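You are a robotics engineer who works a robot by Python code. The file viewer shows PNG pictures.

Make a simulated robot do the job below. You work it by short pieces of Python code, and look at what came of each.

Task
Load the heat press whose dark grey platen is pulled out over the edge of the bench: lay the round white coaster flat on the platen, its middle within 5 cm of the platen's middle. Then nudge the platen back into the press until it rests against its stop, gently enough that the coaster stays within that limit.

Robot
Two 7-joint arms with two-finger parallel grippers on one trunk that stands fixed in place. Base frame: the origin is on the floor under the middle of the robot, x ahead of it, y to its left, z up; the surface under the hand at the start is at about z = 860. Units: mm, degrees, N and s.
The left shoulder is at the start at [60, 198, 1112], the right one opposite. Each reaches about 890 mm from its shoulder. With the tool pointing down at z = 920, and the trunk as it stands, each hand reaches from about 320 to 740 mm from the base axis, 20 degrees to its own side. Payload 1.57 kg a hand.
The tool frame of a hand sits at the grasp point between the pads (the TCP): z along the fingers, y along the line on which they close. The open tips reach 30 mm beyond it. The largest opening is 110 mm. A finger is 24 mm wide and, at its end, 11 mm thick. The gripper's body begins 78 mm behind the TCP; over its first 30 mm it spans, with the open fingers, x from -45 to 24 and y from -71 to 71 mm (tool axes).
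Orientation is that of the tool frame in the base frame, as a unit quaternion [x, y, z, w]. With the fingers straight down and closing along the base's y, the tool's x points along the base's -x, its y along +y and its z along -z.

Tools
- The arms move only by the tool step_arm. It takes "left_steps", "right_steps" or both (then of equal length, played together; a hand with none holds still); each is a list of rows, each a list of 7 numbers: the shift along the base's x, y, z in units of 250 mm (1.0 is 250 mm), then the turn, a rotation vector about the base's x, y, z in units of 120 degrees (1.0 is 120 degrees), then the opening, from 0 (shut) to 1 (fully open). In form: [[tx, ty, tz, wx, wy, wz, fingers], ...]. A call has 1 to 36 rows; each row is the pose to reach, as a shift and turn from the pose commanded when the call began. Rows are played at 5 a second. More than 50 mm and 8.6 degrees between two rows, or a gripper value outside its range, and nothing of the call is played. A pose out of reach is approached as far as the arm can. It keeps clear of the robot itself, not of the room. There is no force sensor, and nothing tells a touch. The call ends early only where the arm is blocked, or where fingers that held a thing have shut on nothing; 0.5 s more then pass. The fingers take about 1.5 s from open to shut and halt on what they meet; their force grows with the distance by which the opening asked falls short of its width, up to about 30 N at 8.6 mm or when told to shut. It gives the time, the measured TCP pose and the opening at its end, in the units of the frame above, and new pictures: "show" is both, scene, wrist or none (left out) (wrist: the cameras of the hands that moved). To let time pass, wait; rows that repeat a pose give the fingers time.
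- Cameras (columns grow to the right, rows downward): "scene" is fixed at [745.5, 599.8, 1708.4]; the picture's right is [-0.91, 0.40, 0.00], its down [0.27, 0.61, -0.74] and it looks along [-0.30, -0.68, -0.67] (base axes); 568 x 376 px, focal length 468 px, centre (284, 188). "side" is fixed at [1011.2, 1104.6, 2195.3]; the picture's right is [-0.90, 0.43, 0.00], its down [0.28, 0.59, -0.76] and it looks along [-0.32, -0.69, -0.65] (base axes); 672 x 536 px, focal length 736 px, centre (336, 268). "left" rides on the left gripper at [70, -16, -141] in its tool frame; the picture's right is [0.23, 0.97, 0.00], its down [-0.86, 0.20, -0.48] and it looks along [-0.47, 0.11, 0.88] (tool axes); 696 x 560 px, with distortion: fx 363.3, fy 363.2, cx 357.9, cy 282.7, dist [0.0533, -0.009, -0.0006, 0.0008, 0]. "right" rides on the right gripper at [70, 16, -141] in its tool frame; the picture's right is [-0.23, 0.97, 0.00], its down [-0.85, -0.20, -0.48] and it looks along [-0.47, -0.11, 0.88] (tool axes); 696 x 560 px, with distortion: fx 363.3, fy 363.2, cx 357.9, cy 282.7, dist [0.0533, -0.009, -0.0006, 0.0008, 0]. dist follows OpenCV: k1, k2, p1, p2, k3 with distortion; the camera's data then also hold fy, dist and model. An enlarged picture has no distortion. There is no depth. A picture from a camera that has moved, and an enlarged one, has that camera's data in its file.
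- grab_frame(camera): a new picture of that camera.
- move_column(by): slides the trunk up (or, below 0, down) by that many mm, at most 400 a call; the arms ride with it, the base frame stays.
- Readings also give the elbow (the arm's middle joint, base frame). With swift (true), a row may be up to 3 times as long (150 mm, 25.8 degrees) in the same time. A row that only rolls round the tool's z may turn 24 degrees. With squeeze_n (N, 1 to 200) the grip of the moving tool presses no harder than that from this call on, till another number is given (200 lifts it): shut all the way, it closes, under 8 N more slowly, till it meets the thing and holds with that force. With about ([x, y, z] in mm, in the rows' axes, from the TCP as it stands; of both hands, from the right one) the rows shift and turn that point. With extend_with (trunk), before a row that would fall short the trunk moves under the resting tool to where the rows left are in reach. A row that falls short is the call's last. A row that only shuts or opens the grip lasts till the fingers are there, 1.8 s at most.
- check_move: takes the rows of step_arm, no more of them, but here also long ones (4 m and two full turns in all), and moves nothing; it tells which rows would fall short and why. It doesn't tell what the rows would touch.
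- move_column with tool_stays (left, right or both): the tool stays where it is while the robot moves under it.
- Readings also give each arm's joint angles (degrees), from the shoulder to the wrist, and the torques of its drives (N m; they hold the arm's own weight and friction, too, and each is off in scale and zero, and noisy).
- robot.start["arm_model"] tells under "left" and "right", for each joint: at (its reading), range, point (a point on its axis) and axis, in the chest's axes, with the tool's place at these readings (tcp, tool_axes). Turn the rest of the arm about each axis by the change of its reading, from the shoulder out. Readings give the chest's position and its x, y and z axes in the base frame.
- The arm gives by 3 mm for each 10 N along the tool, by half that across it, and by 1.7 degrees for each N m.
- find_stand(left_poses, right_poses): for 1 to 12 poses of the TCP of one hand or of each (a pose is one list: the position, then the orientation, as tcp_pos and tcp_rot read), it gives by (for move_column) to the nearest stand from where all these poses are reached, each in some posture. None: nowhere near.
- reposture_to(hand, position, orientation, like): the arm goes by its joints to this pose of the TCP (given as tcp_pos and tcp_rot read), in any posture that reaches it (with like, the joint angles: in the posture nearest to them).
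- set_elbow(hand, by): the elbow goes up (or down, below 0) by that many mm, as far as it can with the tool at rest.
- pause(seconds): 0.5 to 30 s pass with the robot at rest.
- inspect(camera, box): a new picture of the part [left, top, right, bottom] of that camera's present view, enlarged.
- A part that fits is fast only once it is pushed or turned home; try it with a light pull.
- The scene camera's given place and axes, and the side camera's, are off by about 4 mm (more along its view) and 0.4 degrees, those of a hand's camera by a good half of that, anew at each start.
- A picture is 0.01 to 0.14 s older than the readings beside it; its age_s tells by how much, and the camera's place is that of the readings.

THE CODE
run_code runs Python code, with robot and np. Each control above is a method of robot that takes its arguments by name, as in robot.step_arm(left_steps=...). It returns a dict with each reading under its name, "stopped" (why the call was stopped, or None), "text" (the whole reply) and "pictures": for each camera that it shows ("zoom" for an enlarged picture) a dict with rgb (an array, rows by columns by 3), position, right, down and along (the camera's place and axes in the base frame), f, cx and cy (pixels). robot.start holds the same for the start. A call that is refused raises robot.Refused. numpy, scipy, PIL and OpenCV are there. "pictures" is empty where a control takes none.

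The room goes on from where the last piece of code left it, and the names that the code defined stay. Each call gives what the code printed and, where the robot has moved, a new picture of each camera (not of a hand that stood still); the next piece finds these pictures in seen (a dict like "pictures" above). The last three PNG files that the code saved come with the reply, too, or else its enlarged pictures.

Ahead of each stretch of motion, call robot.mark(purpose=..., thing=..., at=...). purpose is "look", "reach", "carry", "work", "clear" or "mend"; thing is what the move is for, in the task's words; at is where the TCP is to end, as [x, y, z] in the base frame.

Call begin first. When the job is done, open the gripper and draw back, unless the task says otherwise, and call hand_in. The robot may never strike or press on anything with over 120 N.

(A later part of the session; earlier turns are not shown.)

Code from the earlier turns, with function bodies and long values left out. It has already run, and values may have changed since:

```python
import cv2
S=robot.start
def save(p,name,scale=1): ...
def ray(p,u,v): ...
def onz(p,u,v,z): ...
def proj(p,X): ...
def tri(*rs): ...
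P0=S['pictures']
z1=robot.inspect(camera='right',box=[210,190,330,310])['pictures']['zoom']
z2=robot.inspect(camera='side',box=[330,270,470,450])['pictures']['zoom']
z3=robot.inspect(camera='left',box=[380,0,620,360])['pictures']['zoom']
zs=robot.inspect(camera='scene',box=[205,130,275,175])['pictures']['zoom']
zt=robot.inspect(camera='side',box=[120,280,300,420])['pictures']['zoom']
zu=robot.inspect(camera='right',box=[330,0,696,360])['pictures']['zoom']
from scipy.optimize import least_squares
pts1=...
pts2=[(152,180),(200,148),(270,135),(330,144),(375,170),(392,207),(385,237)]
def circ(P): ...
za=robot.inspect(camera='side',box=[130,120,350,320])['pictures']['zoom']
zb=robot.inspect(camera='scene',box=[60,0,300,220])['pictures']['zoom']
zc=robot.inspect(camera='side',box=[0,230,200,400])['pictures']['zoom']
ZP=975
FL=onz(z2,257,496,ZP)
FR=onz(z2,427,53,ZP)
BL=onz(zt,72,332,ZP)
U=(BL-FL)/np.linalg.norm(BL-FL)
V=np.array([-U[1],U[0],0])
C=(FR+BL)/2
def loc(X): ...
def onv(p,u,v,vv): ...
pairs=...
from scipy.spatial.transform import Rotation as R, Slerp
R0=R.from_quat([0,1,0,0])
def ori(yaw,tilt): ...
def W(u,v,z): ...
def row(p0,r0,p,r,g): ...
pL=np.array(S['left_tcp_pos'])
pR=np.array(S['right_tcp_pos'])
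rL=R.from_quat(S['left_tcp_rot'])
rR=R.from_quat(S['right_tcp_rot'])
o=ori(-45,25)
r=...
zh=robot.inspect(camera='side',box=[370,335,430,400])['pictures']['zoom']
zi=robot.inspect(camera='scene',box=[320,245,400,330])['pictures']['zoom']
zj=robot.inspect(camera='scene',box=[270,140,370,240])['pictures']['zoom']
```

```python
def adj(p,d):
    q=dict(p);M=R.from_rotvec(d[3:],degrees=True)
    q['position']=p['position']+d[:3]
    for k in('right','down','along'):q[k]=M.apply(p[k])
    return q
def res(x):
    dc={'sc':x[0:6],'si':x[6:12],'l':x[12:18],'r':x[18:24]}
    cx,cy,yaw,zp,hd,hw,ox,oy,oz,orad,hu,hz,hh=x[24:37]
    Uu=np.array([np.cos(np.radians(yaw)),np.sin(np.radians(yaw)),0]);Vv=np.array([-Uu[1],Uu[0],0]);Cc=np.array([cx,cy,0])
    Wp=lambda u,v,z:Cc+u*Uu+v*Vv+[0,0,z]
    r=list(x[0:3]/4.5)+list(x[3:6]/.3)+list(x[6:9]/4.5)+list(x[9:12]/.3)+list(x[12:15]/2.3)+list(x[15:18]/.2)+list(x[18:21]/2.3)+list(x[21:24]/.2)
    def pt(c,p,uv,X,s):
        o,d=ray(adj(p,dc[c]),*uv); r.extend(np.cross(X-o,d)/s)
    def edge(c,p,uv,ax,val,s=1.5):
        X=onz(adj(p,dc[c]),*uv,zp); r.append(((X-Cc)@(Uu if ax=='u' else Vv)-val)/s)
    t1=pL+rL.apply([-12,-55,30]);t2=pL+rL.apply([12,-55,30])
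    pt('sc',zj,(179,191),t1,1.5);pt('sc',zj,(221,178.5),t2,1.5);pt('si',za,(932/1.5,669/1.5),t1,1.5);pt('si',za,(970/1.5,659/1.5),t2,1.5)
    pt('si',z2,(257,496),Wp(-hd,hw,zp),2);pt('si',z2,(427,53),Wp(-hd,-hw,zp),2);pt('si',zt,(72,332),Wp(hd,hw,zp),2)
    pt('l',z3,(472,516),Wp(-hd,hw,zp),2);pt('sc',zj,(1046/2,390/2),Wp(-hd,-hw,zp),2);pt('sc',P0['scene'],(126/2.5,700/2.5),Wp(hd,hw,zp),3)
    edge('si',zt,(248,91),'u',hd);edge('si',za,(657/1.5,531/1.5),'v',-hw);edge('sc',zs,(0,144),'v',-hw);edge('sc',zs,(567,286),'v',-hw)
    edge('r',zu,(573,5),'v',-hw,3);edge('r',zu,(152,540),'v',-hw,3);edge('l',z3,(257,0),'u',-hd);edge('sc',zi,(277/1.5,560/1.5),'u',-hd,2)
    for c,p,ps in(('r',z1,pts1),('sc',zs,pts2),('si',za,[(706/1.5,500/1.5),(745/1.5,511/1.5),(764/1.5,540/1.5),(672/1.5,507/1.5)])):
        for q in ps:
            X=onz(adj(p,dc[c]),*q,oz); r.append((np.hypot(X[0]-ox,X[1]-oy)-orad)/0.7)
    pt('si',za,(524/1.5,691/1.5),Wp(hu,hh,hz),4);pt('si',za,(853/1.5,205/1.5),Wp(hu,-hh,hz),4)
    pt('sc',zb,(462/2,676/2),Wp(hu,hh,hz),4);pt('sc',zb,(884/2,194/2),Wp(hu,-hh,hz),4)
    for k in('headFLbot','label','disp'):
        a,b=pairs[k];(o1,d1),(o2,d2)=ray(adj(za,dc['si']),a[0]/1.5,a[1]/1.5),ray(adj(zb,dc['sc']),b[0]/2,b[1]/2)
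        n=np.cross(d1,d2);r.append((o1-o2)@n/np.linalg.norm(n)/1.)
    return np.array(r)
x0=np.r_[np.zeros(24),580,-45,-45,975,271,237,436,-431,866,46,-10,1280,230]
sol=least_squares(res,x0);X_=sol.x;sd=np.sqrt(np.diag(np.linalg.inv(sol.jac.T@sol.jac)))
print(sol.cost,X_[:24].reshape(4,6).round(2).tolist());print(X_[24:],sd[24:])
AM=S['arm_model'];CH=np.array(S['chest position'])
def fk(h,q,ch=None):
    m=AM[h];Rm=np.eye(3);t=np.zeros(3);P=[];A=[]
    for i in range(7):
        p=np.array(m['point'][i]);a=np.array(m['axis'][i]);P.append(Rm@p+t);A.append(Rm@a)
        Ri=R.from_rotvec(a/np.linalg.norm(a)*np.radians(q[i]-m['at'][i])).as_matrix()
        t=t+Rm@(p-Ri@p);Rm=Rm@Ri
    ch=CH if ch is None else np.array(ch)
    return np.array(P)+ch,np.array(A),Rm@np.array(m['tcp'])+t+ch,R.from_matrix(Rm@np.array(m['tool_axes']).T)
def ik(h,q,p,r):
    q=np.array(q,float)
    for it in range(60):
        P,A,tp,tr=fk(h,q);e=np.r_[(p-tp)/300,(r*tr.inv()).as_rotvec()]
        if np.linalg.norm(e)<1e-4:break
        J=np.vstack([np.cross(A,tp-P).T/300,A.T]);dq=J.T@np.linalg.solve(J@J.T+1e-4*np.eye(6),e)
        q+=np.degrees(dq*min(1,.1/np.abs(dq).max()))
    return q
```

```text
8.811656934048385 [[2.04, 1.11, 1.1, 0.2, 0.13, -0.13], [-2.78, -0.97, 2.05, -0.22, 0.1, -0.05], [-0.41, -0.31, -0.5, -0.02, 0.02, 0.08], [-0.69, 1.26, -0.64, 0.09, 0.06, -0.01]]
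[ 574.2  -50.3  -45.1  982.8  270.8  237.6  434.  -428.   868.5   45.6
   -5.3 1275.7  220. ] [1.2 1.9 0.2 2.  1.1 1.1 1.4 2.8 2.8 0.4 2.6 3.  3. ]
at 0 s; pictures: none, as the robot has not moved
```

```python
from scipy.interpolate import CubicSpline, PchipInterpolator
C=np.array([574.2,-50.3,982.]);ya=np.radians(-45.1);U=np.array([np.cos(ya),np.sin(ya),0]);V=np.array([-U[1],U[0],0]);ZP=982
print('tape',onz(P0['right'],148,35,863),onz(P0['right'],75,197,863))
def dbox(p,c,h): 
    d=np.abs(p-c)-h; return np.linalg.norm(np.maximum(d,0))+min(d.max(),0)
def dhead(X):
    l=loc(X);a=np.radians(22);du=l[0]+5;dz=l[2]-1252
    s=du*np.cos(a)-dz*np.sin(a);n=du*np.sin(a)+dz*np.cos(a)
    return min(dbox(np.array([s,l[1],n]),np.array([260,0,28]),np.array([272,228,28])),dbox(l,np.array([250,0,1370]),np.array([190,95,50])))
def spheres(h,q):
    P,A,tp,tr=fk(h,q);out=[]
    for t in np.linspace(0,1,6):out.append(('upper',P[1]+(P[3]-P[1])*t,55));out.append(('fore',P[4]+(P[5]-P[4])*t,48))
    for t in np.linspace(0,1,4):out.append(('wrist',P[5]+(tp+tr.apply([0,0,-140])-P[5])*t,45))
    for y in(-65,0,65):
        for z in(-90,-120):out.append(('body',tp+tr.apply([0,y,z]),28))
    out.append(('box',tp+tr.apply([-35,0,-120]),25))
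    return out,P
def sim(h,q,poses,every=1):
    for i,(p,r) in enumerate(poses):
        q=ik(h,q,np.array(p),r);sp,P=spheres(h,q);d=min((dhead(c)-rad,n) for n,c,rad in sp)
        if i%every==0 or i==len(poses)-1:print(i,np.array(p),q.round(0),'elb',P[3].round(0),'head',round(d[0]),d[1])
    return q
def ease(n): 
    t=np.arange(1,n+1)/n; return (1-np.cos(np.pi*t))/2
def curve(ps,rs,n):
    ps=np.array(ps,float);s=np.r_[0,np.cumsum(np.linalg.norm(np.diff(ps,axis=0),axis=1))];s/=s[-1]
    f=PchipInterpolator(s,ps);sl=Slerp(s,R.concatenate(rs));return [(f(t),sl(min(t,1))) for t in ease(n)]
oR=ori(-30,25)
def tcp_for(cx,cy,zb,o,fw=1.5):
    f=o.apply([0,0,1]);f[2]=0;f/=np.linalg.norm(f)
    return np.array([cx,cy,zb])-fw*f-o.apply([12,0,30])
G=tcp_for(434,-428,864,oR);print(G)
pre=G+np.array([-10,6,60])
pathR=curve([pR,[385,-372,1060],pre],[rR,ori(-12,11),oR],12)
q=sim('right',S['right_joint angles'],[(pR,rR)]+pathR)
q=sim('right',q,[(G,oR)])
Pl=tcp_for(*W(-8,0,0)[:2],ZP,oR)
carry=curve([G,G+[-12,8,60],[385,-355,1040],[385,-260,1055],[450,-130,1055],Pl+[-12,0,30]],[oR]*6,22)
q=sim('right',q,carry,2);q=sim('right',q,[(Pl,oR)])
for yaw,t,v in((0,25,0),(-15,25,0),(-20,30,100),(-30,25,100)):
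    print('left',yaw,t,v)
    o=ori(yaw,t)
    ql=sim('left',S['left_joint angles'],curve([pL,W(-330,v,1060)],[rL,o],8),9)
    sim('left',ql,[(W(u,v,990),o) for u in(-330,-250,-170,-90,-20)],2)
```

```text
tape [ 204.6 -465.9  863. ] [ 326.  -623.5  863. ]
[ 431.1 -426.3  896.3]
0 [ 353.3 -297.7 1143.8] [ 67. -27.  49. 113.   1.  78. -20.] elb [  38. -184. 1421.] head 30 body
1 [ 354.3 -300.7 1141.2] [ 67. -27.  49. 114.   1.  77. -20.] elb [  39. -185. 1421.] head 31 body
2 [ 357.4 -309.4 1133.4] [ 68. -26.  48. 115.   1.  75. -20.] elb [  41. -187. 1422.] head 35 body
3 [ 362.4 -322.8 1120.6] [ 69. -26.  47. 116.   1.  71. -20.] elb [  44. -191. 1422.] head 43 body
4 [ 369.  -339.2 1103.2] [ 70. -24.  46. 118.   1.  65. -19.] elb [  49. -197. 1422.] head 53 body
5 [ 376.9 -356.6 1082.2] [ 72. -23.  46. 120.   1.  59. -19.] elb [  55. -206. 1422.] head 65 body
6 [ 385.5 -372.9 1058.6] [ 74. -20.  46. 123.   0.  51. -17.] elb [  62. -218. 1422.] head 78 body
7 [ 394.4 -387.4 1033.8] [ 77. -18.  48. 126.  -1.  42. -12.] elb [  69. -228. 1421.] head 91 body
8 [ 402.9 -399.7 1009.6] [ 82. -16.  52. 128.  -5.  34.  -7.] elb [  79. -241. 1419.] head 105 body
9 [ 410.4 -409.1  988. ] [ 88. -13.  58. 130. -10.  26.   1.] elb [  88. -254. 1416.] head 118 body
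10 [ 416.2 -415.6  971. ] [ 97. -11.  67. 131. -17.  21.  10.] elb [  98. -265. 1413.] head 124 fore
11 [ 419.9 -419.2  960. ] [106. -10.  76. 132. -22.  17.  17.] elb [ 106. -270. 1411.] head 126 fore
12 [ 421.1 -420.3  956.3] [110. -11.  79. 132. -23.  16.  18.] elb [ 110. -270. 1410.] head 127 fore
0 [ 431.1 -426.3  896.3] [155. -17. 121. 131. -18.   5.  15.] elb [ 170. -282. 1390.] head 136 fore
0 [ 430.7 -426.3  899.2] [154. -16. 119. 131. -19.   5.  16.] elb [ 167. -281. 1392.] head 136 fore
2 [ 426.9 -424.7  921.7] [141. -13. 108. 132. -22.   9.  18.] elb [ 144. -277. 1400.] head 135 fore
4 [ 417.8 -417.1  961. ] [103. -11.  72. 133. -23.  16.  19.] elb [ 103. -267. 1412.] head 126 fore
6 [ 395.2 -388.  1014.2] [ 73. -22.  46. 136.  -5.  25.   5.] elb [  58. -208. 1422.] head 105 body
8 [ 385.  -333.4 1046. ] [ 65. -33.  46. 139.   1.  32.   8.] elb [  21. -159. 1417.] head 76 body
10 [ 385.2 -253.9 1055. ] [ 61. -40.  57. 140.   6.  37.  19.] elb [  -3. -119. 1405.] head 48 wrist
12 [ 413.3 -181.3 1055. ] [ 67. -42.  74. 134.   9.  40.  29.] elb [  14.  -94. 1400.] head 42 wrist
14 [ 455.6 -122.9 1054.9] [ 78. -45.  90. 123.  13.  43.  35.] elb [  51.  -66. 1392.] head 53 wrist
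16 [ 496.5  -82.1 1051.5] [ 88. -49. 100. 113.  15.  45.  38.] elb [  88.  -42. 1378.] head 54 wrist
18 [ 531.5  -56.5 1047.2] [ 96. -53. 106. 103.  17.  48.  39.] elb [ 120.  -26. 1363.] head 51 wrist
20 [ 551.1  -44.4 1044.6] [100. -56. 108.  98.  18.  49.  40.] elb [ 138.  -19. 1353.] head 47 wrist
21 [ 553.7  -43.  1044.3] [100. -56. 108.  97.  18.  49.  40.] elb [ 140.  -18. 1352.] head 47 wrist
0 [ 565.7  -43.  1014.3] [104. -58. 111.  97.  20.  46.  39.] elb [ 157.  -12. 1340.] head 49 fore
left 0 25 0
0 [ 452.2   74.4 1141.6] [-59.  18. -37.  94.  -9.  78.  25.] elb [ 141.  210. 1411.] head 86 body
7 [ 341.3  183.5 1060. ] [-59. -34. -28. 148. -53.  62.  55.] elb [  -0.  417. 1324.] head 288 body
0 [341.3 183.5 990. ] [-55. -26. -36. 156. -64.  46.  63.] elb [  15.  393. 1349.] head 314 body
2 [454.2  70.1 990. ] [-61.  15. -35. 131. -43.  30.  60.] elb [ 129.  220. 1414.] head 183 fore
4 [560.1 -36.1 990. ] [-51.  39. -23.  99. -27.  36.  50.] elb [ 209.  123. 1373.] head 41 fore
left -15 25 0
0 [ 452.2   74.4 1141.6] [-59.  18. -37.  94.  -9.  78.  24.] elb [ 141.  210. 1411.] head 86 body
7 [ 341.3  183.5 1060. ] [-56. -38. -31. 148. -49.  59.  34.] elb [ -15.  426. 1309.] head 307 body
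0 [341.3 183.5 990. ] [-53. -31. -40. 156. -60.  43.  39.] elb [  -2.  407. 1333.] head 333 body
2 [454.2  70.1 990. ] [-62.  12. -41. 132. -33.  24.  33.] elb [ 124.  233. 1414.] head 197 box
4 [560.1 -36.1 990. ] [-50.  37. -26. 102. -15.  30.  24.] elb [ 206.  133. 1378.] head 56 fore
left -20 30 100
0 [ 454.9   77.1 1141.6] [-58.  18. -37.  94.  -9.  78.  23.] elb [ 142.  211. 1411.] head 87 body
7 [ 412.1  254.  1060. ] [-50. -33. -46. 137. -47.  46.   6.] elb [ -14.  412. 1325.] head 320 body
0 [412.1 254.  990. ] [-50. -25. -57. 143. -53.  30.   8.] elb [  11.  396. 1346.] head 345 box
2 [525.  140.7 990. ] [-55.  18. -52. 125.   8.  17. -24.] elb [ 149.  225. 1408.] head 207 box
4 [630.9  34.5 990. ] [-47.  41. -40.  97.  18.  26. -19.] elb [ 228.  132. 1364.] head 79 fore
left -30 25 100
0 [ 454.9   77.1 1141.6] [-58.  18. -37.  94.  -8.  78.  23.] elb [ 142.  210. 1411.] head 87 body
7 [ 412.1  254.  1060. ] [-51. -27. -49. 132. -37.  50. -12.] elb [   6.  400. 1341.] head 315 box
0 [412.1 254.  990. ] [-54. -21. -61. 138. -38.  35. -14.] elb [  31.  387. 1357.] head 337 box
2 [525.  140.7 990. ] [-55.  22. -56. 119.  22.  28. -47.] elb [ 162.  204. 1405.] head 199 box
4 [630.9  34.5 990. ] [-48.  46. -46.  90.  31.  38. -38.] elb [ 238.  116. 1352.] head 65 fore
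at 0 s; pictures: none, as the robot has not moved
```

```python
cur={'left':(pL.copy(),rL),'right':(pR.copy(),rR)}
def rows(h,poses,g):
    g=np.broadcast_to(g,len(poses));return [[float(a) for a in row(*cur[h],p,r,float(gg))] for (p,r),gg in zip(poses,g)]
def chk(h,poses,g=1): return robot.check_move(**{h+'_steps':rows(h,poses,g)})['text']
for yaw,t,v in((-45,27,70),(-45,27,100),(-35,27,70),(-35,28,100),(-25,28,80),(-25,30,100)):
    o=ori(yaw,t)
    ps=curve([pL,W(-325,v,1050)],[rL,o],12)+[(W(u,v,990),o) for u in np.linspace(-320,0,12)]
    print(yaw,t,v,chk('left',ps,0))
for yaw,t in((-30,27),(-45,27),(-15,27)):
    o=ori(yaw,t);G=tcp_for(434,-428,864,o);pre=G+np.array([-10,6,60]);Pl=tcp_for(*W(-8,0,0)[:2],ZP,o)
    ps=curve([pR,[385,-372,1060],pre],[rR,ori(yaw*.4,11),o],12)+[(G,o)]+curve([G,G+[-12,8,60],[378,-355,1035],[378,-255,1046],[440,-130,1046],Pl+[-12,0,25]],[o]*6,20)+[(Pl,o)]
    print(yaw,t,chk('right',ps))
```

```text
-45 27 70 every row is in reach
-45 27 100 every row is in reach
-35 27 70 every row is in reach
-35 28 100 every row is in reach
-25 28 80 every row is in reach
-25 30 100 every row is in reach
-30 27 right hand would fall short: row 29, 30, 31, 32, 33, 34 (row 29: the arm would meet the other arm; short by 12.0 mm and 0.0 degrees; no clear posture reaches the last pose from here; it does with the tool turned by [7.0, 13.0, 0.0] degrees about the base axes; with extend_with the robot looks for a place from which the rows are in reach)
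-45 27 right hand would fall short: row 28, 29, 30, 31, 32, 33, 34 (row 28: the arm would meet the other arm; short by 7.0 mm and 0.0 degrees; no clear posture reaches the last pose from here; it does with the tool turned by [11.0, 11.0, 0.0] degrees about the base axes; with extend_with the robot looks for a place from which the rows are in reach)
-15 27 right hand would fall short: row 30, 31, 32, 33, 34 (row 30: the arm would meet the other arm; short by 7.0 mm and 0.0 degrees; the last pose is in reach with the trunk moved by -150.0 mm; with extend_with the robot looks for a place from which the rows are in reach)
at 0 s; pictures: scene, side
```

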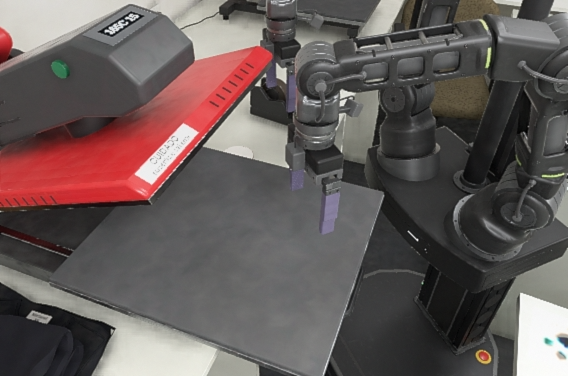

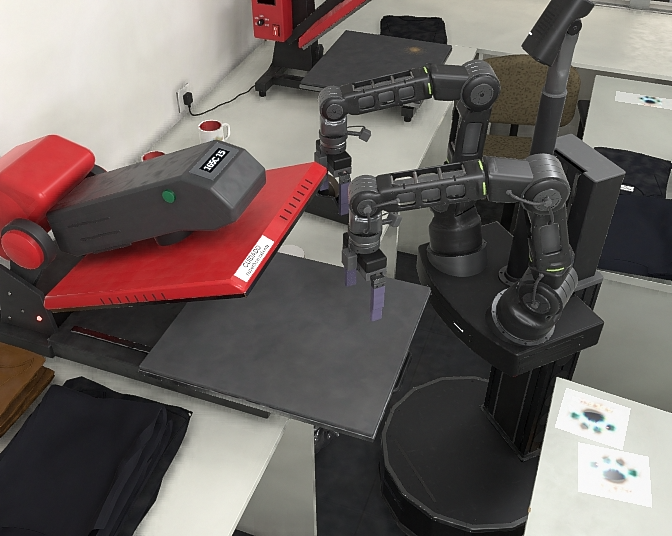

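```python
log=[]
def go(h,poses,g,**kw):
    r=robot.step_arm(**{h+'_steps':rows(h,poses,g)},**kw)
    if r['stopped'] is None: cur[h]=(np.array(poses[-1][0],float),poses[-1][1])
    log.append(r);print(r['text']);print('cmd',np.array(poses[-1][0]),'err',np.array(r[h+'_tcp_pos'])-poses[-1][0],(R.from_quat(r[h+'_tcp_rot'])*poses[-1][1].inv()).as_rotvec(degrees=True))
    return r
def mark(p,t,at): robot.mark(purpose=p,thing=t,at=[round(float(a),1) for a in at])
oL=ori(-45,28);sb=W(-330,90,1030)
mark('reach','platen',sb)
r=go('left',curve([pL,sb],[rL,oL],10),np.linspace(.9,0,10))
if r['stopped'] is None:
    oR=ori(-30,27);G=tcp_for(434,-428,864,oR);pre=G+np.array([-10,6,55])
    mark('reach','coaster',G)
    r=go('right',curve([pR,[378,-374,1062],pre],[rR,ori(-12,11),oR],13),1)
```

```text
time_s: 3.1
left_tcp_pos: [404.5, 250.1, 1030.4]
left_tcp_rot: [0.369, 0.897, -0.093, 0.222]
left_finger_gap: 0.2
left_joint angles: [-52.4, -27.9, -56.7, 133.2, -29.5, 46.2, -35.5]
left_joint torques: [-2.07, 4.21, 7.22, -3.24, 0.15, -0.59, 0.09]
left_elbow: [8.1, 407.9, 1334.8]
right_tcp_pos: [354.2, -297.2, 1145.2]
right_tcp_rot: [0.0, 1.0, 0.0, -0.001]
right_finger_gap: 110.1
right_joint angles: [66.7, -27.1, 49.0, 113.2, 1.3, 78.4, -20.0]
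right_joint torques: [-1.77, -3.55, 0.31, -7.35, 0.03, 0.08, 0.07]
right_elbow: [38.7, -179.9, 1419.5]
left joints allow a turn about the tool's z of: [160.0, -240.0]
trunk travel left (down, up): [-560.0, 30.0]
chest position: [0.4, 0.4, 1111.8]
chest axes: [[1.0, 0.0, -0.0006], [0.0, 1.0, -0.0005], [0.0006, 0.0005, 1.0]]
cmd [ 405.  247. 1030.] err [-0.5  3.1  0.4] [-0.   0.2  0.2]
time_s: 6.7
left_tcp_pos: [404.6, 249.7, 1030.3]
left_tcp_rot: [0.369, 0.897, -0.093, 0.222]
left_finger_gap: 0.2
left_joint angles: [-52.4, -27.9, -56.6, 133.2, -29.5, 46.3, -35.5]
left_joint torques: [-2.62, 4.71, 6.81, -3.44, 0.2, -0.61, 0.01]
left_elbow: [6.5, 405.1, 1333.6]
right_tcp_pos: [420.7, -419.8, 952.5]
right_tcp_rot: [0.251, 0.939, -0.063, 0.225]
right_finger_gap: 110.1
right_joint angles: [109.6, -13.1, 78.0, 134.5, -18.4, 11.1, 14.9]
right_joint torques: [-2.73, -2.21, 1.19, -5.46, 0.09, -0.44, 0.02]
right_elbow: [114.6, -258.1, 1409.8]
right joints allow a turn about the tool's z of: [240.0, -220.0]
trunk travel left (down, up): [-560.0, 30.0]
chest position: [0.6, 0.1, 1111.6]
chest axes: [[1.0, 0.0, -0.0007], [0.0, 1.0, -0.0002], [0.0007, 0.0002, 1.0]]
cmd [ 420.2 -419.8  951.2] err [ 0.5 -0.   1.3] [-0.3  0.1 -0. ]
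at 7 s; pictures: scene, right, left, side
```

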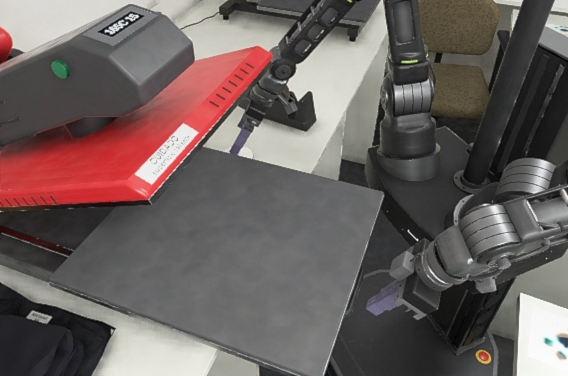

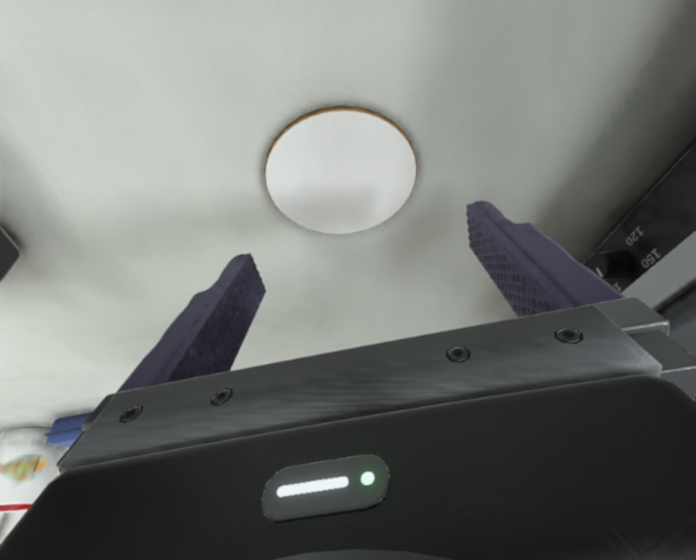

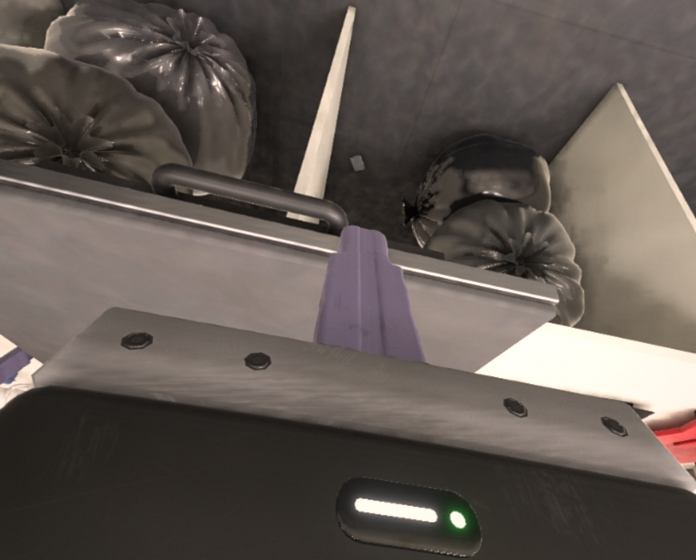

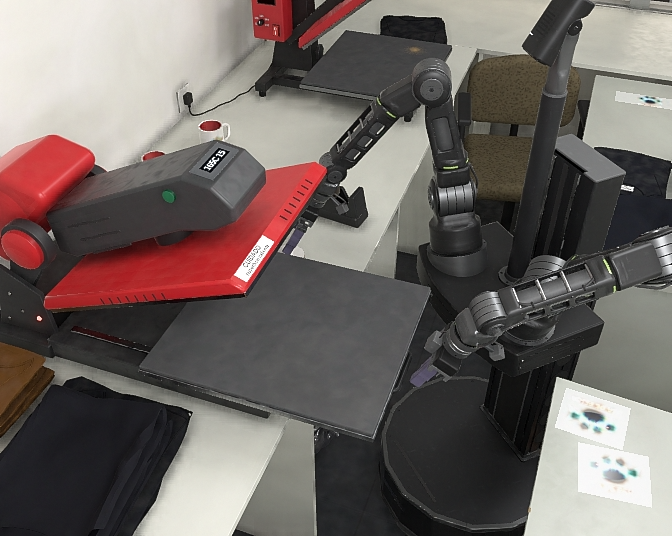

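```python
P1=dict(seen);R1=log[-1]
y1=robot.inspect(camera='right',box=[250,90,430,250])['pictures']['zoom'];save(y1,'z0.png')
y2=robot.inspect(camera='right',box=[215,235,295,305])['pictures']['zoom'];save(y2,'z1.png')
y3=robot.inspect(camera='right',box=[440,185,520,255])['pictures']['zoom'];save(y3,'z2.png')
tp=np.array(R1['right_tcp_pos']);tr=R.from_quat(R1['right_tcp_rot'])
print(proj(y2,[tp+tr.apply([x,-55,30]) for x in(12,-12)]),proj(y3,[tp+tr.apply([x,55,30]) for x in(12,-12)]))
```

```text
[[274.6 116.5]
 [406.1 434.4]] [[210.3 127.9]
 [245.7 490.6]]
at 7 s; pictures: z0.png, z1.png, z2.png
```

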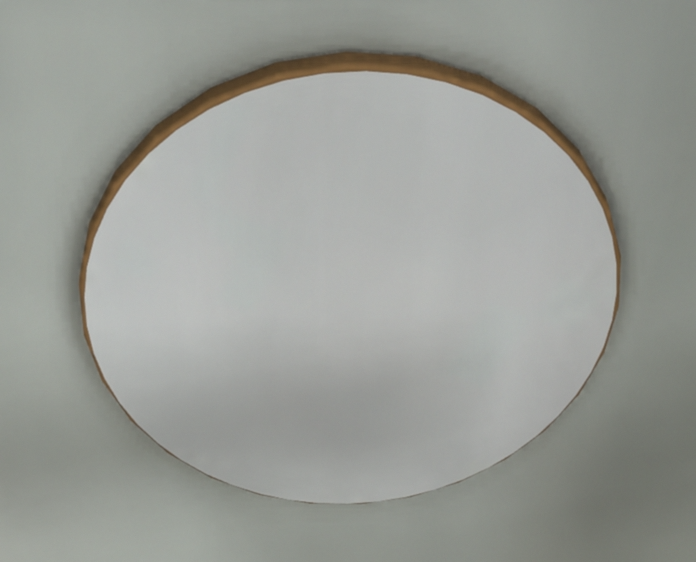

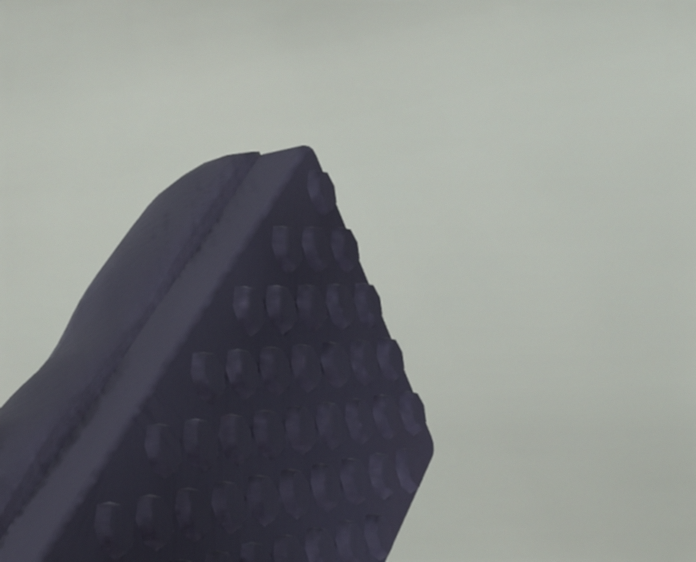

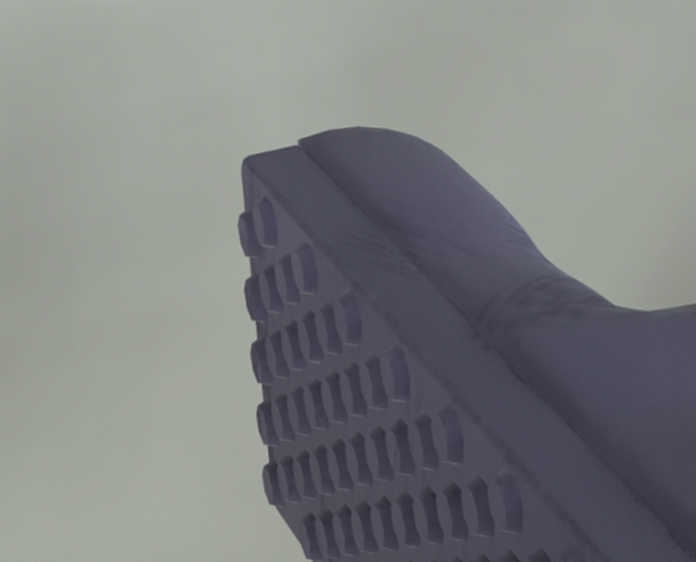

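```python
def adjt(p,tr,d):
    return adj(p,np.r_[tr.apply(d[:3]),tr.apply(d[3:])])
top=[(85,290),(93,245),(120,192),(170,136),(240,93),(300,76),(360,71),(430,77),(500,104),(560,150),(600,206),(616,270),(605,343),(560,415),(490,468),(410,497),(340,503),(270,495),(200,472),(135,424),(97,360)]
bot=[(275,62),(346,53),(420,57),(215,85),(490,79)]
def res2(x):
    d=x[:6];ox,oy,oz,orad,th=x[6:11];e0=x[11:17]
    r=list(d[:3]/2)+list(d[3:]/.22)+list(e0[:3]/.6)+list(e0[3:]/.1)
    for p,uv,t in((y2,(311,143),(11.7,-55.3,30)),(y2,(436,452),(-11.7,-55.3,30)),(y3,(241,156),(11.7,55.3,30)),(y3,(274,508),(-11.7,55.3,30))):
        o,dd=ray(adjt(p,tr,d),*uv);r.extend(np.cross(tp+tr.apply(t)-o,dd)/.4)
    a=adjt(y1,tr,d);b=adj(adjt(z1,rR,d),e0)
    for p,ps,z,dr,s in((a,top,oz,0,.3),(b,pts1,oz,0,.4),(a,bot,oz-th,.4,.3)):
        for q in ps:
            X=onz(p,*q,z);r.append((np.hypot(X[0]-ox,X[1]-oy)-orad-dr)/s)
    return np.array(r)
s2=least_squares(res2,np.r_[np.zeros(6),434,-428,868,45.6,4,np.zeros(6)]);sd=np.sqrt(np.diag(np.linalg.inv(s2.jac.T@s2.jac)))
print(s2.cost,s2.x[:11].round(2).tolist(),sd[:11].round(2).tolist());dR=s2.x[:6]
```

```text
8.901075565333432 [1.68, -0.95, -0.89, 0.14, 0.18, 0.08, 434.37, -435.01, 864.09, 46.29, 4.8] [0.51, 0.56, 0.65, 0.14, 0.14, 0.14, 0.8, 0.68, 1.15, 0.25, 0.33]
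at 7 s; pictures: none, as the robot has not moved
```

```python
G=tcp_for(434.3,-435,859.8,oR,fw=2.0);print(G)
ps=curve([pre,G+[-2,1,22],G],[oR]*3,7)
t=chk('right',ps);print(t)
if 'every row' in t:
    mark('reach','coaster',G)
    r=go('right',ps,1)
    y4=robot.inspect(camera='right',box=[215,130,515,340])['pictures']['zoom'];save(y4,'z0.png',1.5)
    tp=np.array(r['right_tcp_pos']);tr=R.from_quat(r['right_tcp_rot'])
    print([tp+tr.apply([12,y,30]) for y in(-55,55)])
```

```text
[ 430.  -432.5  892. ]
every row is in reach
time_s: 9.1
left_tcp_pos: [403.3, 249.2, 1031.1]
left_tcp_rot: [0.369, 0.897, -0.093, 0.222]
left_finger_gap: 0.2
left_joint angles: [-52.4, -27.9, -56.7, 133.3, -29.5, 46.3, -35.5]
left_joint torques: [-2.52, 4.88, 7.02, -3.41, 0.19, -0.6, 0.04]
left_elbow: [7.3, 405.0, 1331.4]
right_tcp_pos: [430.9, -431.8, 893.0]
right_tcp_rot: [0.25, 0.939, -0.062, 0.226]
right_finger_gap: 110.1
right_joint angles: [91.3, 19.4, 64.4, 132.3, -96.6, 29.4, 77.3]
right_joint torques: [-2.45, -9.56, 5.36, -4.04, -0.3, -0.01, 0.12]
right_elbow: [89.4, -408.6, 1341.6]
right joints allow a turn about the tool's z of: [100.0, -250.0]
trunk travel left (down, up): [-560.0, 30.0]
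chest position: [0.3, -0.6, 1112.5]
chest axes: [[1.0, 0.0, -0.0007], [0.0, 1.0, 0.0002], [0.0007, -0.0002, 1.0]]
cmd [ 430.  -432.5  892. ] err [0.9 0.7 1. ] [-0.2 -0.   0.1]
[array([ 406.1, -481.1,  861. ]), array([ 460.8, -385.7,  860.6])]
at 9 s; pictures: scene, right, side, z0.png
```

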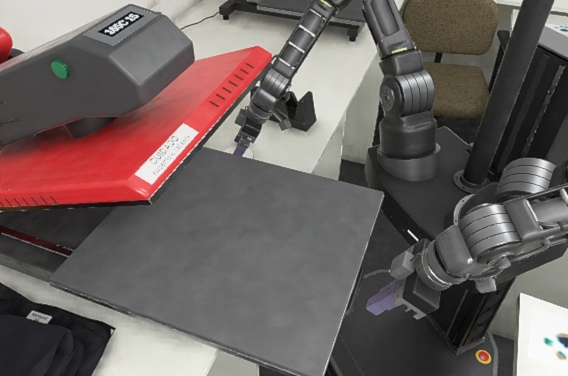

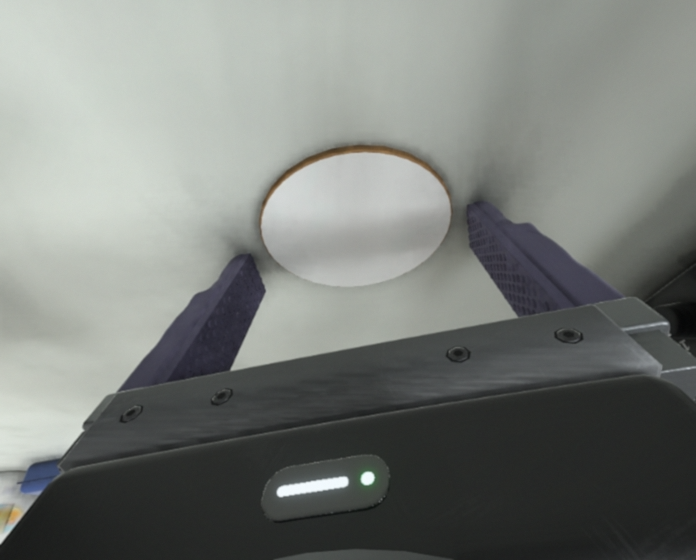

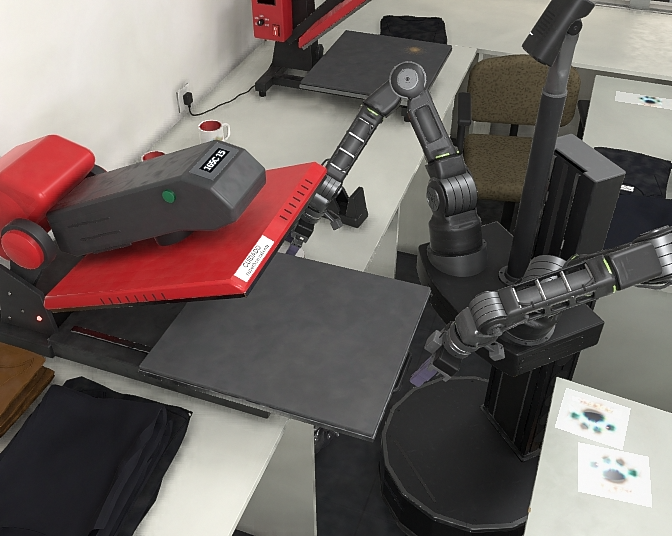

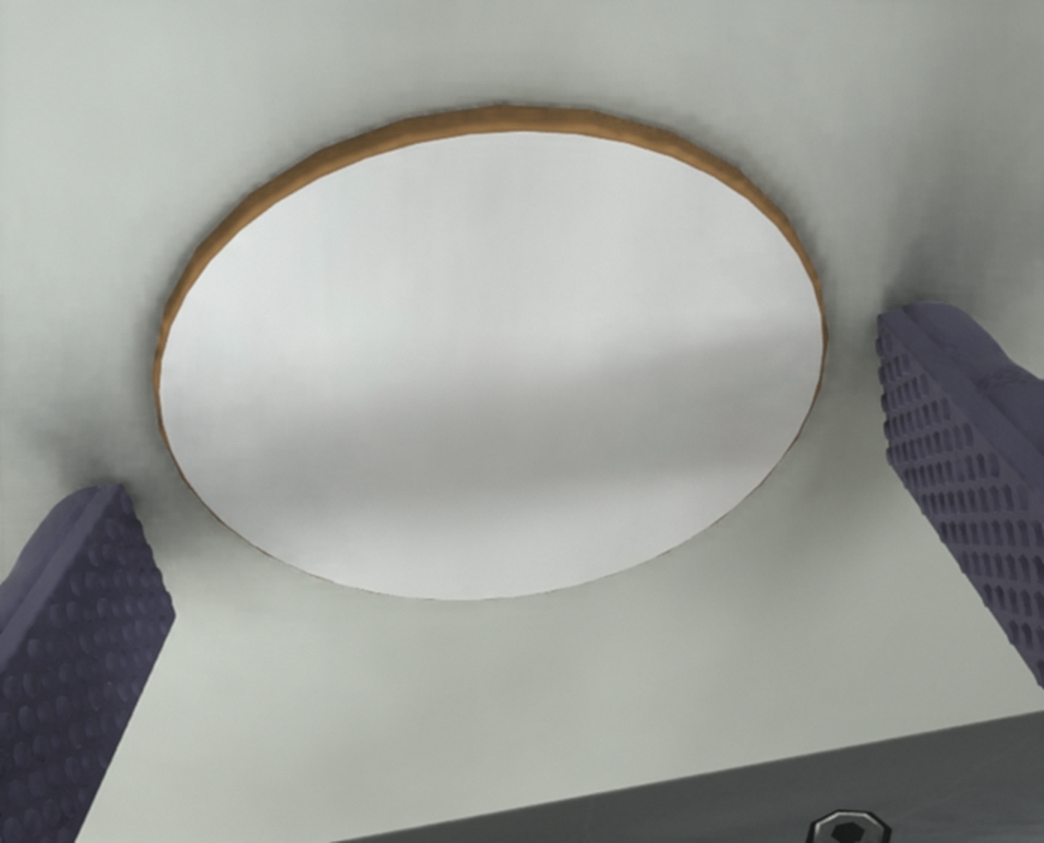

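```python
top2=np.array([(161,390),(170,328),(212,259),(300,186),(400,146),(520,131),(620,143),(700,172),(770,222),(812,285),(822,350),(795,440),(720,518),(600,576),(465,600),(340,583),(250,543),(190,485)])/1.5
a=adjt(y4,tr,dR)
for z in(860,862,864,866):print(z,[np.round(k,2).tolist() for k in circ(np.array([onz(a,*q,z) for q in top2]))])
print('corner mid',tp+tr.apply([12,0,30]))
```

```text
860 [[436.53, -437.0, 46.96], 0.49]
862 [[434.78, -435.69, 46.22], 0.48]
864 [[433.03, -434.38, 45.47], 0.48]
866 [[431.29, -433.07, 44.72], 0.47]
corner mid [ 433.4 -433.4  860.8]
at 9 s; pictures: none, as the robot has not moved
```

```python
R2=log[-1]
tp1=np.array(R1['right_tcp_pos']);tr1=R.from_quat(R1['right_tcp_rot']);tp2,tr2=tp,tr
bot2=np.array([(400,120),(500,105),(590,110),(670,130),(320,152)])/1.5
def res3(x):
    d=x[:6];ox,oy,oz,orad,th=x[6:11];e0=x[11:17];e1=x[17:23]
    r=list(d[:3]/2)+list(d[3:]/.22)+list(e0[:3]/1)+list(e0[3:]/.12)+list(e1[:3]/1)+list(e1[3:]/.12)
    for p,uv,t in((y2,(311,143),(11.7,-55.3,30)),(y2,(436,452),(-11.7,-55.3,30)),(y3,(241,156),(11.7,55.3,30)),(y3,(274,508),(-11.7,55.3,30))):
        o,dd=ray(adjt(p,tr1,d),*uv);r.extend(np.cross(tp1+tr1.apply(t)-o,dd)/.4)
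    a=adj(adjt(y1,tr1,d),e1);b=adj(adjt(z1,rR,d),e0);c=adjt(y4,tr2,d)
    for p,ps,z,dr,s in((a,top,oz,0,.3),(b,pts1,oz,0,.4),(a,bot,oz-th,.4,.3),(c,top2,oz,0,.3),(c,bot2,oz-th,.4,.3)):
        for q in ps:
            X=onz(p,*q,z);r.append((np.hypot(X[0]-ox,X[1]-oy)-orad-dr)/s)
    return np.array(r)
s3=least_squares(res3,np.r_[np.zeros(6),434,-435,864,46,4,np.zeros(12)]);sd=np.sqrt(np.diag(np.linalg.inv(s3.jac.T@s3.jac)))
print(s3.cost,s3.x.round(2).tolist(),sd[:11].round(2).tolist())
```

```text
15.547052713223588 [1.89, -0.95, -0.75, 0.14, 0.11, 0.08, 436.01, -436.56, 860.67, 46.75, 4.63, -0.01, -0.39, 0.3, -0.05, -0.01, -0.02, 0.61, -0.66, -1.26, 0.04, 0.08, -0.0] [0.47, 0.55, 0.64, 0.13, 0.12, 0.14, 0.72, 0.55, 0.8, 0.23, 0.22]
at 9 s; pictures: none, as the robot has not moved
```

```python
dR=s3.x[:6]
G2=G+np.array([0.7,-1.9,-4.0])
mark('reach','coaster',G2)
r=go('right',[(G2,oR),(G2,oR)],[1,0.74],squeeze_n=18)
y5=robot.inspect(camera='right',box=[215,130,515,340])['pictures']['zoom'];save(y5,'z0.png',1.5)
tp=np.array(r['right_tcp_pos']);tr=R.from_quat(r['right_tcp_rot'])
print([tp+tr.apply([12,y,30]) for y in(-47,47)])
```

```text
time_s: 10.8
left_tcp_pos: [402.8, 249.5, 1031.2]
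left_tcp_rot: [0.369, 0.897, -0.093, 0.222]
left_finger_gap: 0.2
left_joint angles: [-52.4, -27.9, -56.7, 133.3, -29.5, 46.3, -35.5]
left_joint torques: [-2.71, 4.52, 6.96, -3.46, 0.21, -0.6, 0.02]
left_elbow: [6.4, 406.9, 1335.4]
right_tcp_pos: [429.7, -433.6, 892.8]
right_tcp_rot: [0.25, 0.94, -0.06, 0.226]
right_finger_gap: 90.9
right_joint angles: [91.5, 19.5, 64.2, 132.0, -96.1, 28.9, 76.3]
right_joint torques: [-1.87, -7.69, 4.34, -2.5, 0.02, -0.4, 0.08]
right_elbow: [91.2, -404.9, 1338.3]
right joints allow a turn about the tool's z of: [100.0, -250.0]
trunk travel left (down, up): [-560.0, 30.0]
chest position: [-0.3, -0.2, 1112.0]
chest axes: [[1.0, 0.0, -0.0002], [0.0, 1.0, -0.0001], [0.0002, 0.0001, 1.0]]
cmd [ 430.7 -434.4  888. ] err [-1.   0.8  4.8] [-0.  -0.   0.2]
[array([ 408.9, -475.8,  860.6]), array([ 455.6, -394.3,  860.6])]
at 11 s; pictures: scene, right, side, z0.png
```

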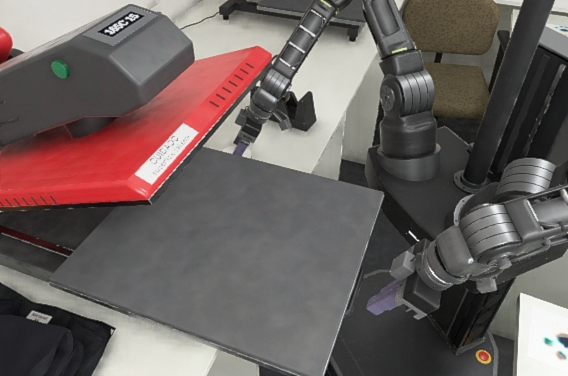

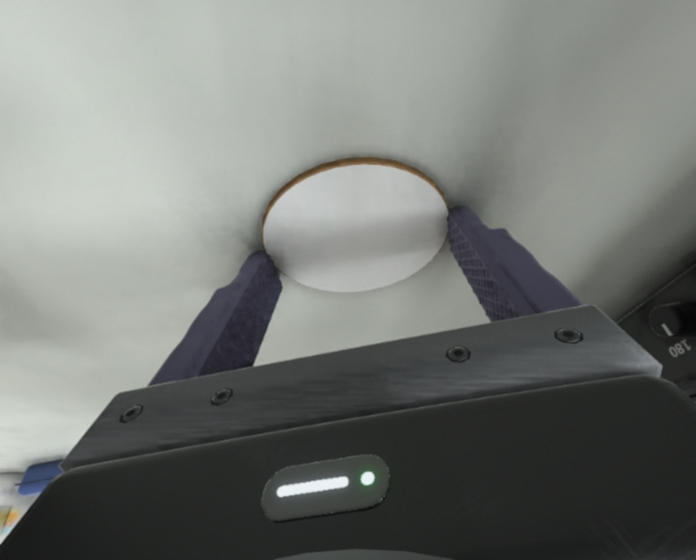

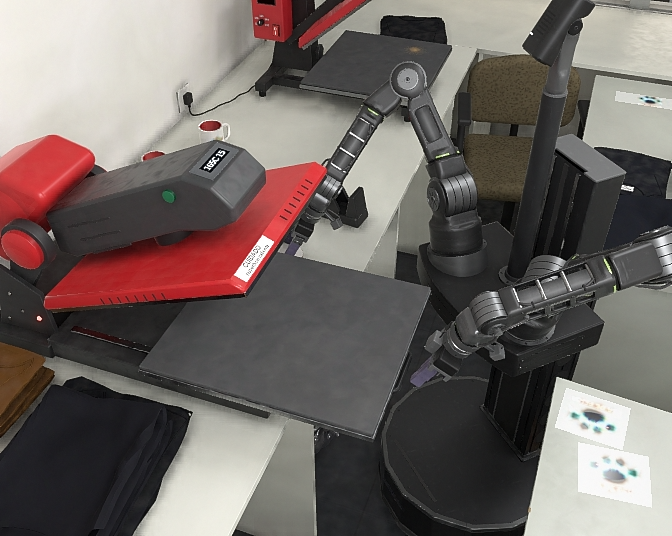

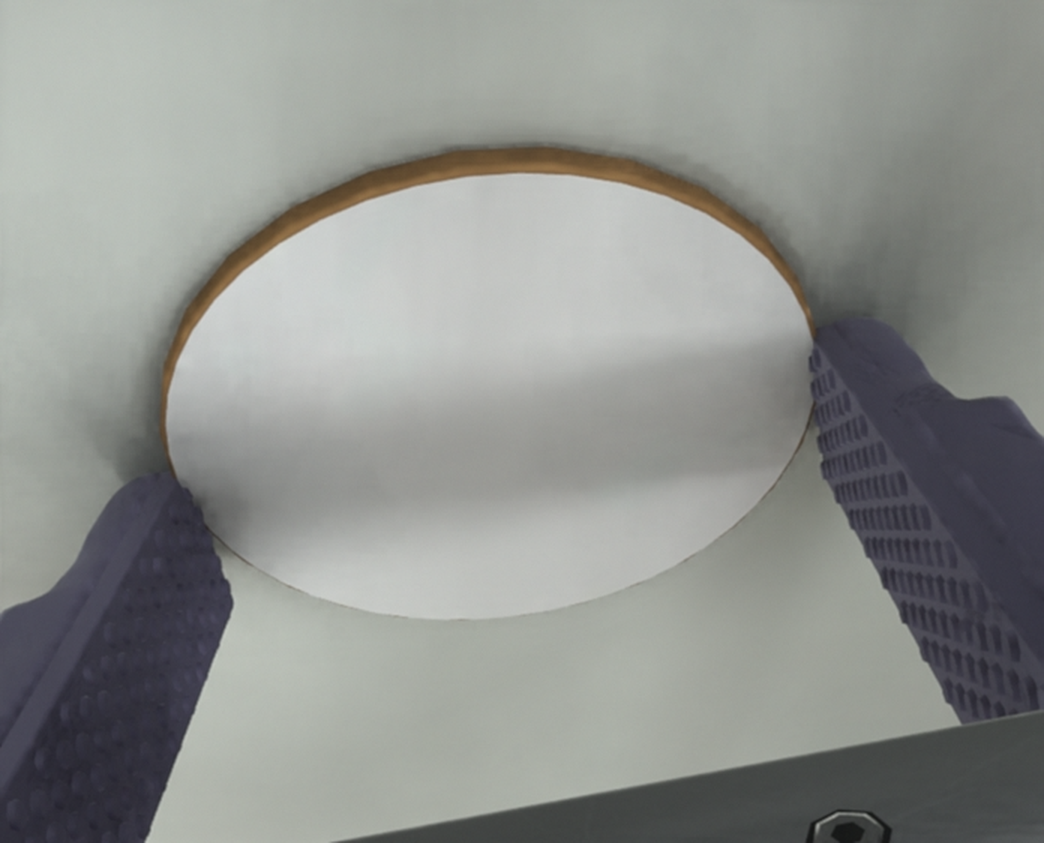

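```python
R3=log[-1];tp3,tr3=tp,tr
top3=np.array([(167,420),(174,372),(205,310),(270,252),(360,204),(450,180),(530,172),(620,182),(700,210),(770,260),(805,315),(790,462),(720,540),(600,598),(455,620),(340,603),(260,570)])/1.5
a=adjt(y5,tr3,dR)
for z in(860,862,864,866):print(z,[np.round(k,2).tolist() for k in circ(np.array([onz(a,*q,z) for q in top3]))])
print('corner mid',tp3+tr3.apply([12,0,30]), y4['f'],y5['f'],y4['cx'],y5['cx'],y5['position'],y4['position'])
def pose_fit(p,pts,rad,c0):
    def f(x):
        n=R.from_rotvec([x[3],x[4],0],degrees=True).apply([0,0,1]);out=[]
        for q in pts:
            o,d=ray(p,*q);X=o+d*((x[:3]-o)@n)/(d@n);out.append(np.linalg.norm(X-x[:3])-rad)
        return out
    s=least_squares(f,np.r_[c0,0,0]);return s.x,np.abs(s.fun).max()
for rad in (45.5,46.3,46.75):
  for p,pp,t_,r_ in((adjt(y4,tr2,dR),top2,tp2,tr2),(a,top3,tp3,tr3)):
    x,e=pose_fit(p,pp,rad,[435,-435,862]);print(rad,x,round(e,2),'tool',r_.inv().apply(x[:3]-t_))
```

```text
860 [[441.08, -442.07, 47.24], 0.41]
862 [[439.24, -440.71, 46.48], 0.4]
864 [[437.41, -439.36, 45.73], 0.39]
866 [[435.58, -438.0, 44.98], 0.39]
corner mid [ 432.3 -435.1  860.6] 851.2 851.2 332.0 332.0 [ 328.6 -357.2  985.5] [ 328.9 -355.   985.6]
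45.5 [ 433.  -434.4  864.     0.1   -0. ] 0.45 tool [10.4 -1.1 27.2]
45.5 [ 436.7 -438.9  864.8    0.2    0. ] 0.29 tool [ 5.  -1.1 28.9]
46.3 [ 434.9 -435.8  861.9    0.1   -0. ] 0.45 tool [ 9.3 -1.4 30.2]
46.3 [ 438.6 -440.3  862.7    0.2    0. ] 0.3 tool [ 3.8 -1.4 31.9]
46.75 [ 435.9 -436.6  860.7    0.1   -0. ] 0.46 tool [ 8.7 -1.5 31.8]
46.75 [ 439.7 -441.1  861.5    0.2    0. ] 0.3 tool [ 3.2 -1.5 33.5]
at 11 s; pictures: none, as the robot has not moved
```

```python
def inhand(name='z0.png'):
    y=robot.inspect(camera='right',box=[215,130,515,340])['pictures']['zoom']
    im=cv2.resize(y['rgb'],None,fx=1.5,fy=1.5,interpolation=cv2.INTER_CUBIC)
    for q in top3*1.5: cv2.circle(im,(int(round(q[0])),int(round(q[1]))),3,(255,0,0),-1)
    save(im,name);return y
L1=G2+np.array([-2,1,22])
Pl=tcp_for(*W(-6,0,0)[:2],981,oR,fw=7)
mark('carry','coaster',Pl)
r=go('right',curve([G2,L1],[oR,oR],4),0.74)
y6=inhand()
```

```text
time_s: 11.8
left_tcp_pos: [403.3, 249.2, 1031.2]
left_tcp_rot: [0.369, 0.897, -0.093, 0.222]
left_finger_gap: 0.2
left_joint angles: [-52.4, -27.9, -56.6, 133.2, -29.5, 46.3, -35.5]
left_joint torques: [-2.49, 4.42, 6.91, -3.37, 0.19, -0.65, 0.02]
left_elbow: [5.7, 403.8, 1336.0]
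right_tcp_pos: [428.5, -433.2, 911.8]
right_tcp_rot: [0.25, 0.94, -0.061, 0.225]
right_finger_gap: 90.9
right_joint angles: [94.5, 13.9, 67.3, 132.3, -87.1, 25.9, 70.3]
right_joint torques: [-2.33, -7.99, 5.11, -4.81, -0.17, -0.08, 0.05]
right_elbow: [85.3, -386.7, 1357.8]
right joints allow a turn about the tool's z of: [100.0, -240.0]
trunk travel left (down, up): [-560.0, 30.0]
chest position: [1.0, -0.2, 1112.1]
chest axes: [[1.0, 0.0, -0.0007], [0.0, 1.0, 0.0001], [0.0007, -0.0001, 1.0]]
cmd [ 428.7 -433.4  910. ] err [-0.2  0.2  1.8] [-0.1  0.1  0.2]
at 12 s; pictures: scene, right, side, z0.png
```

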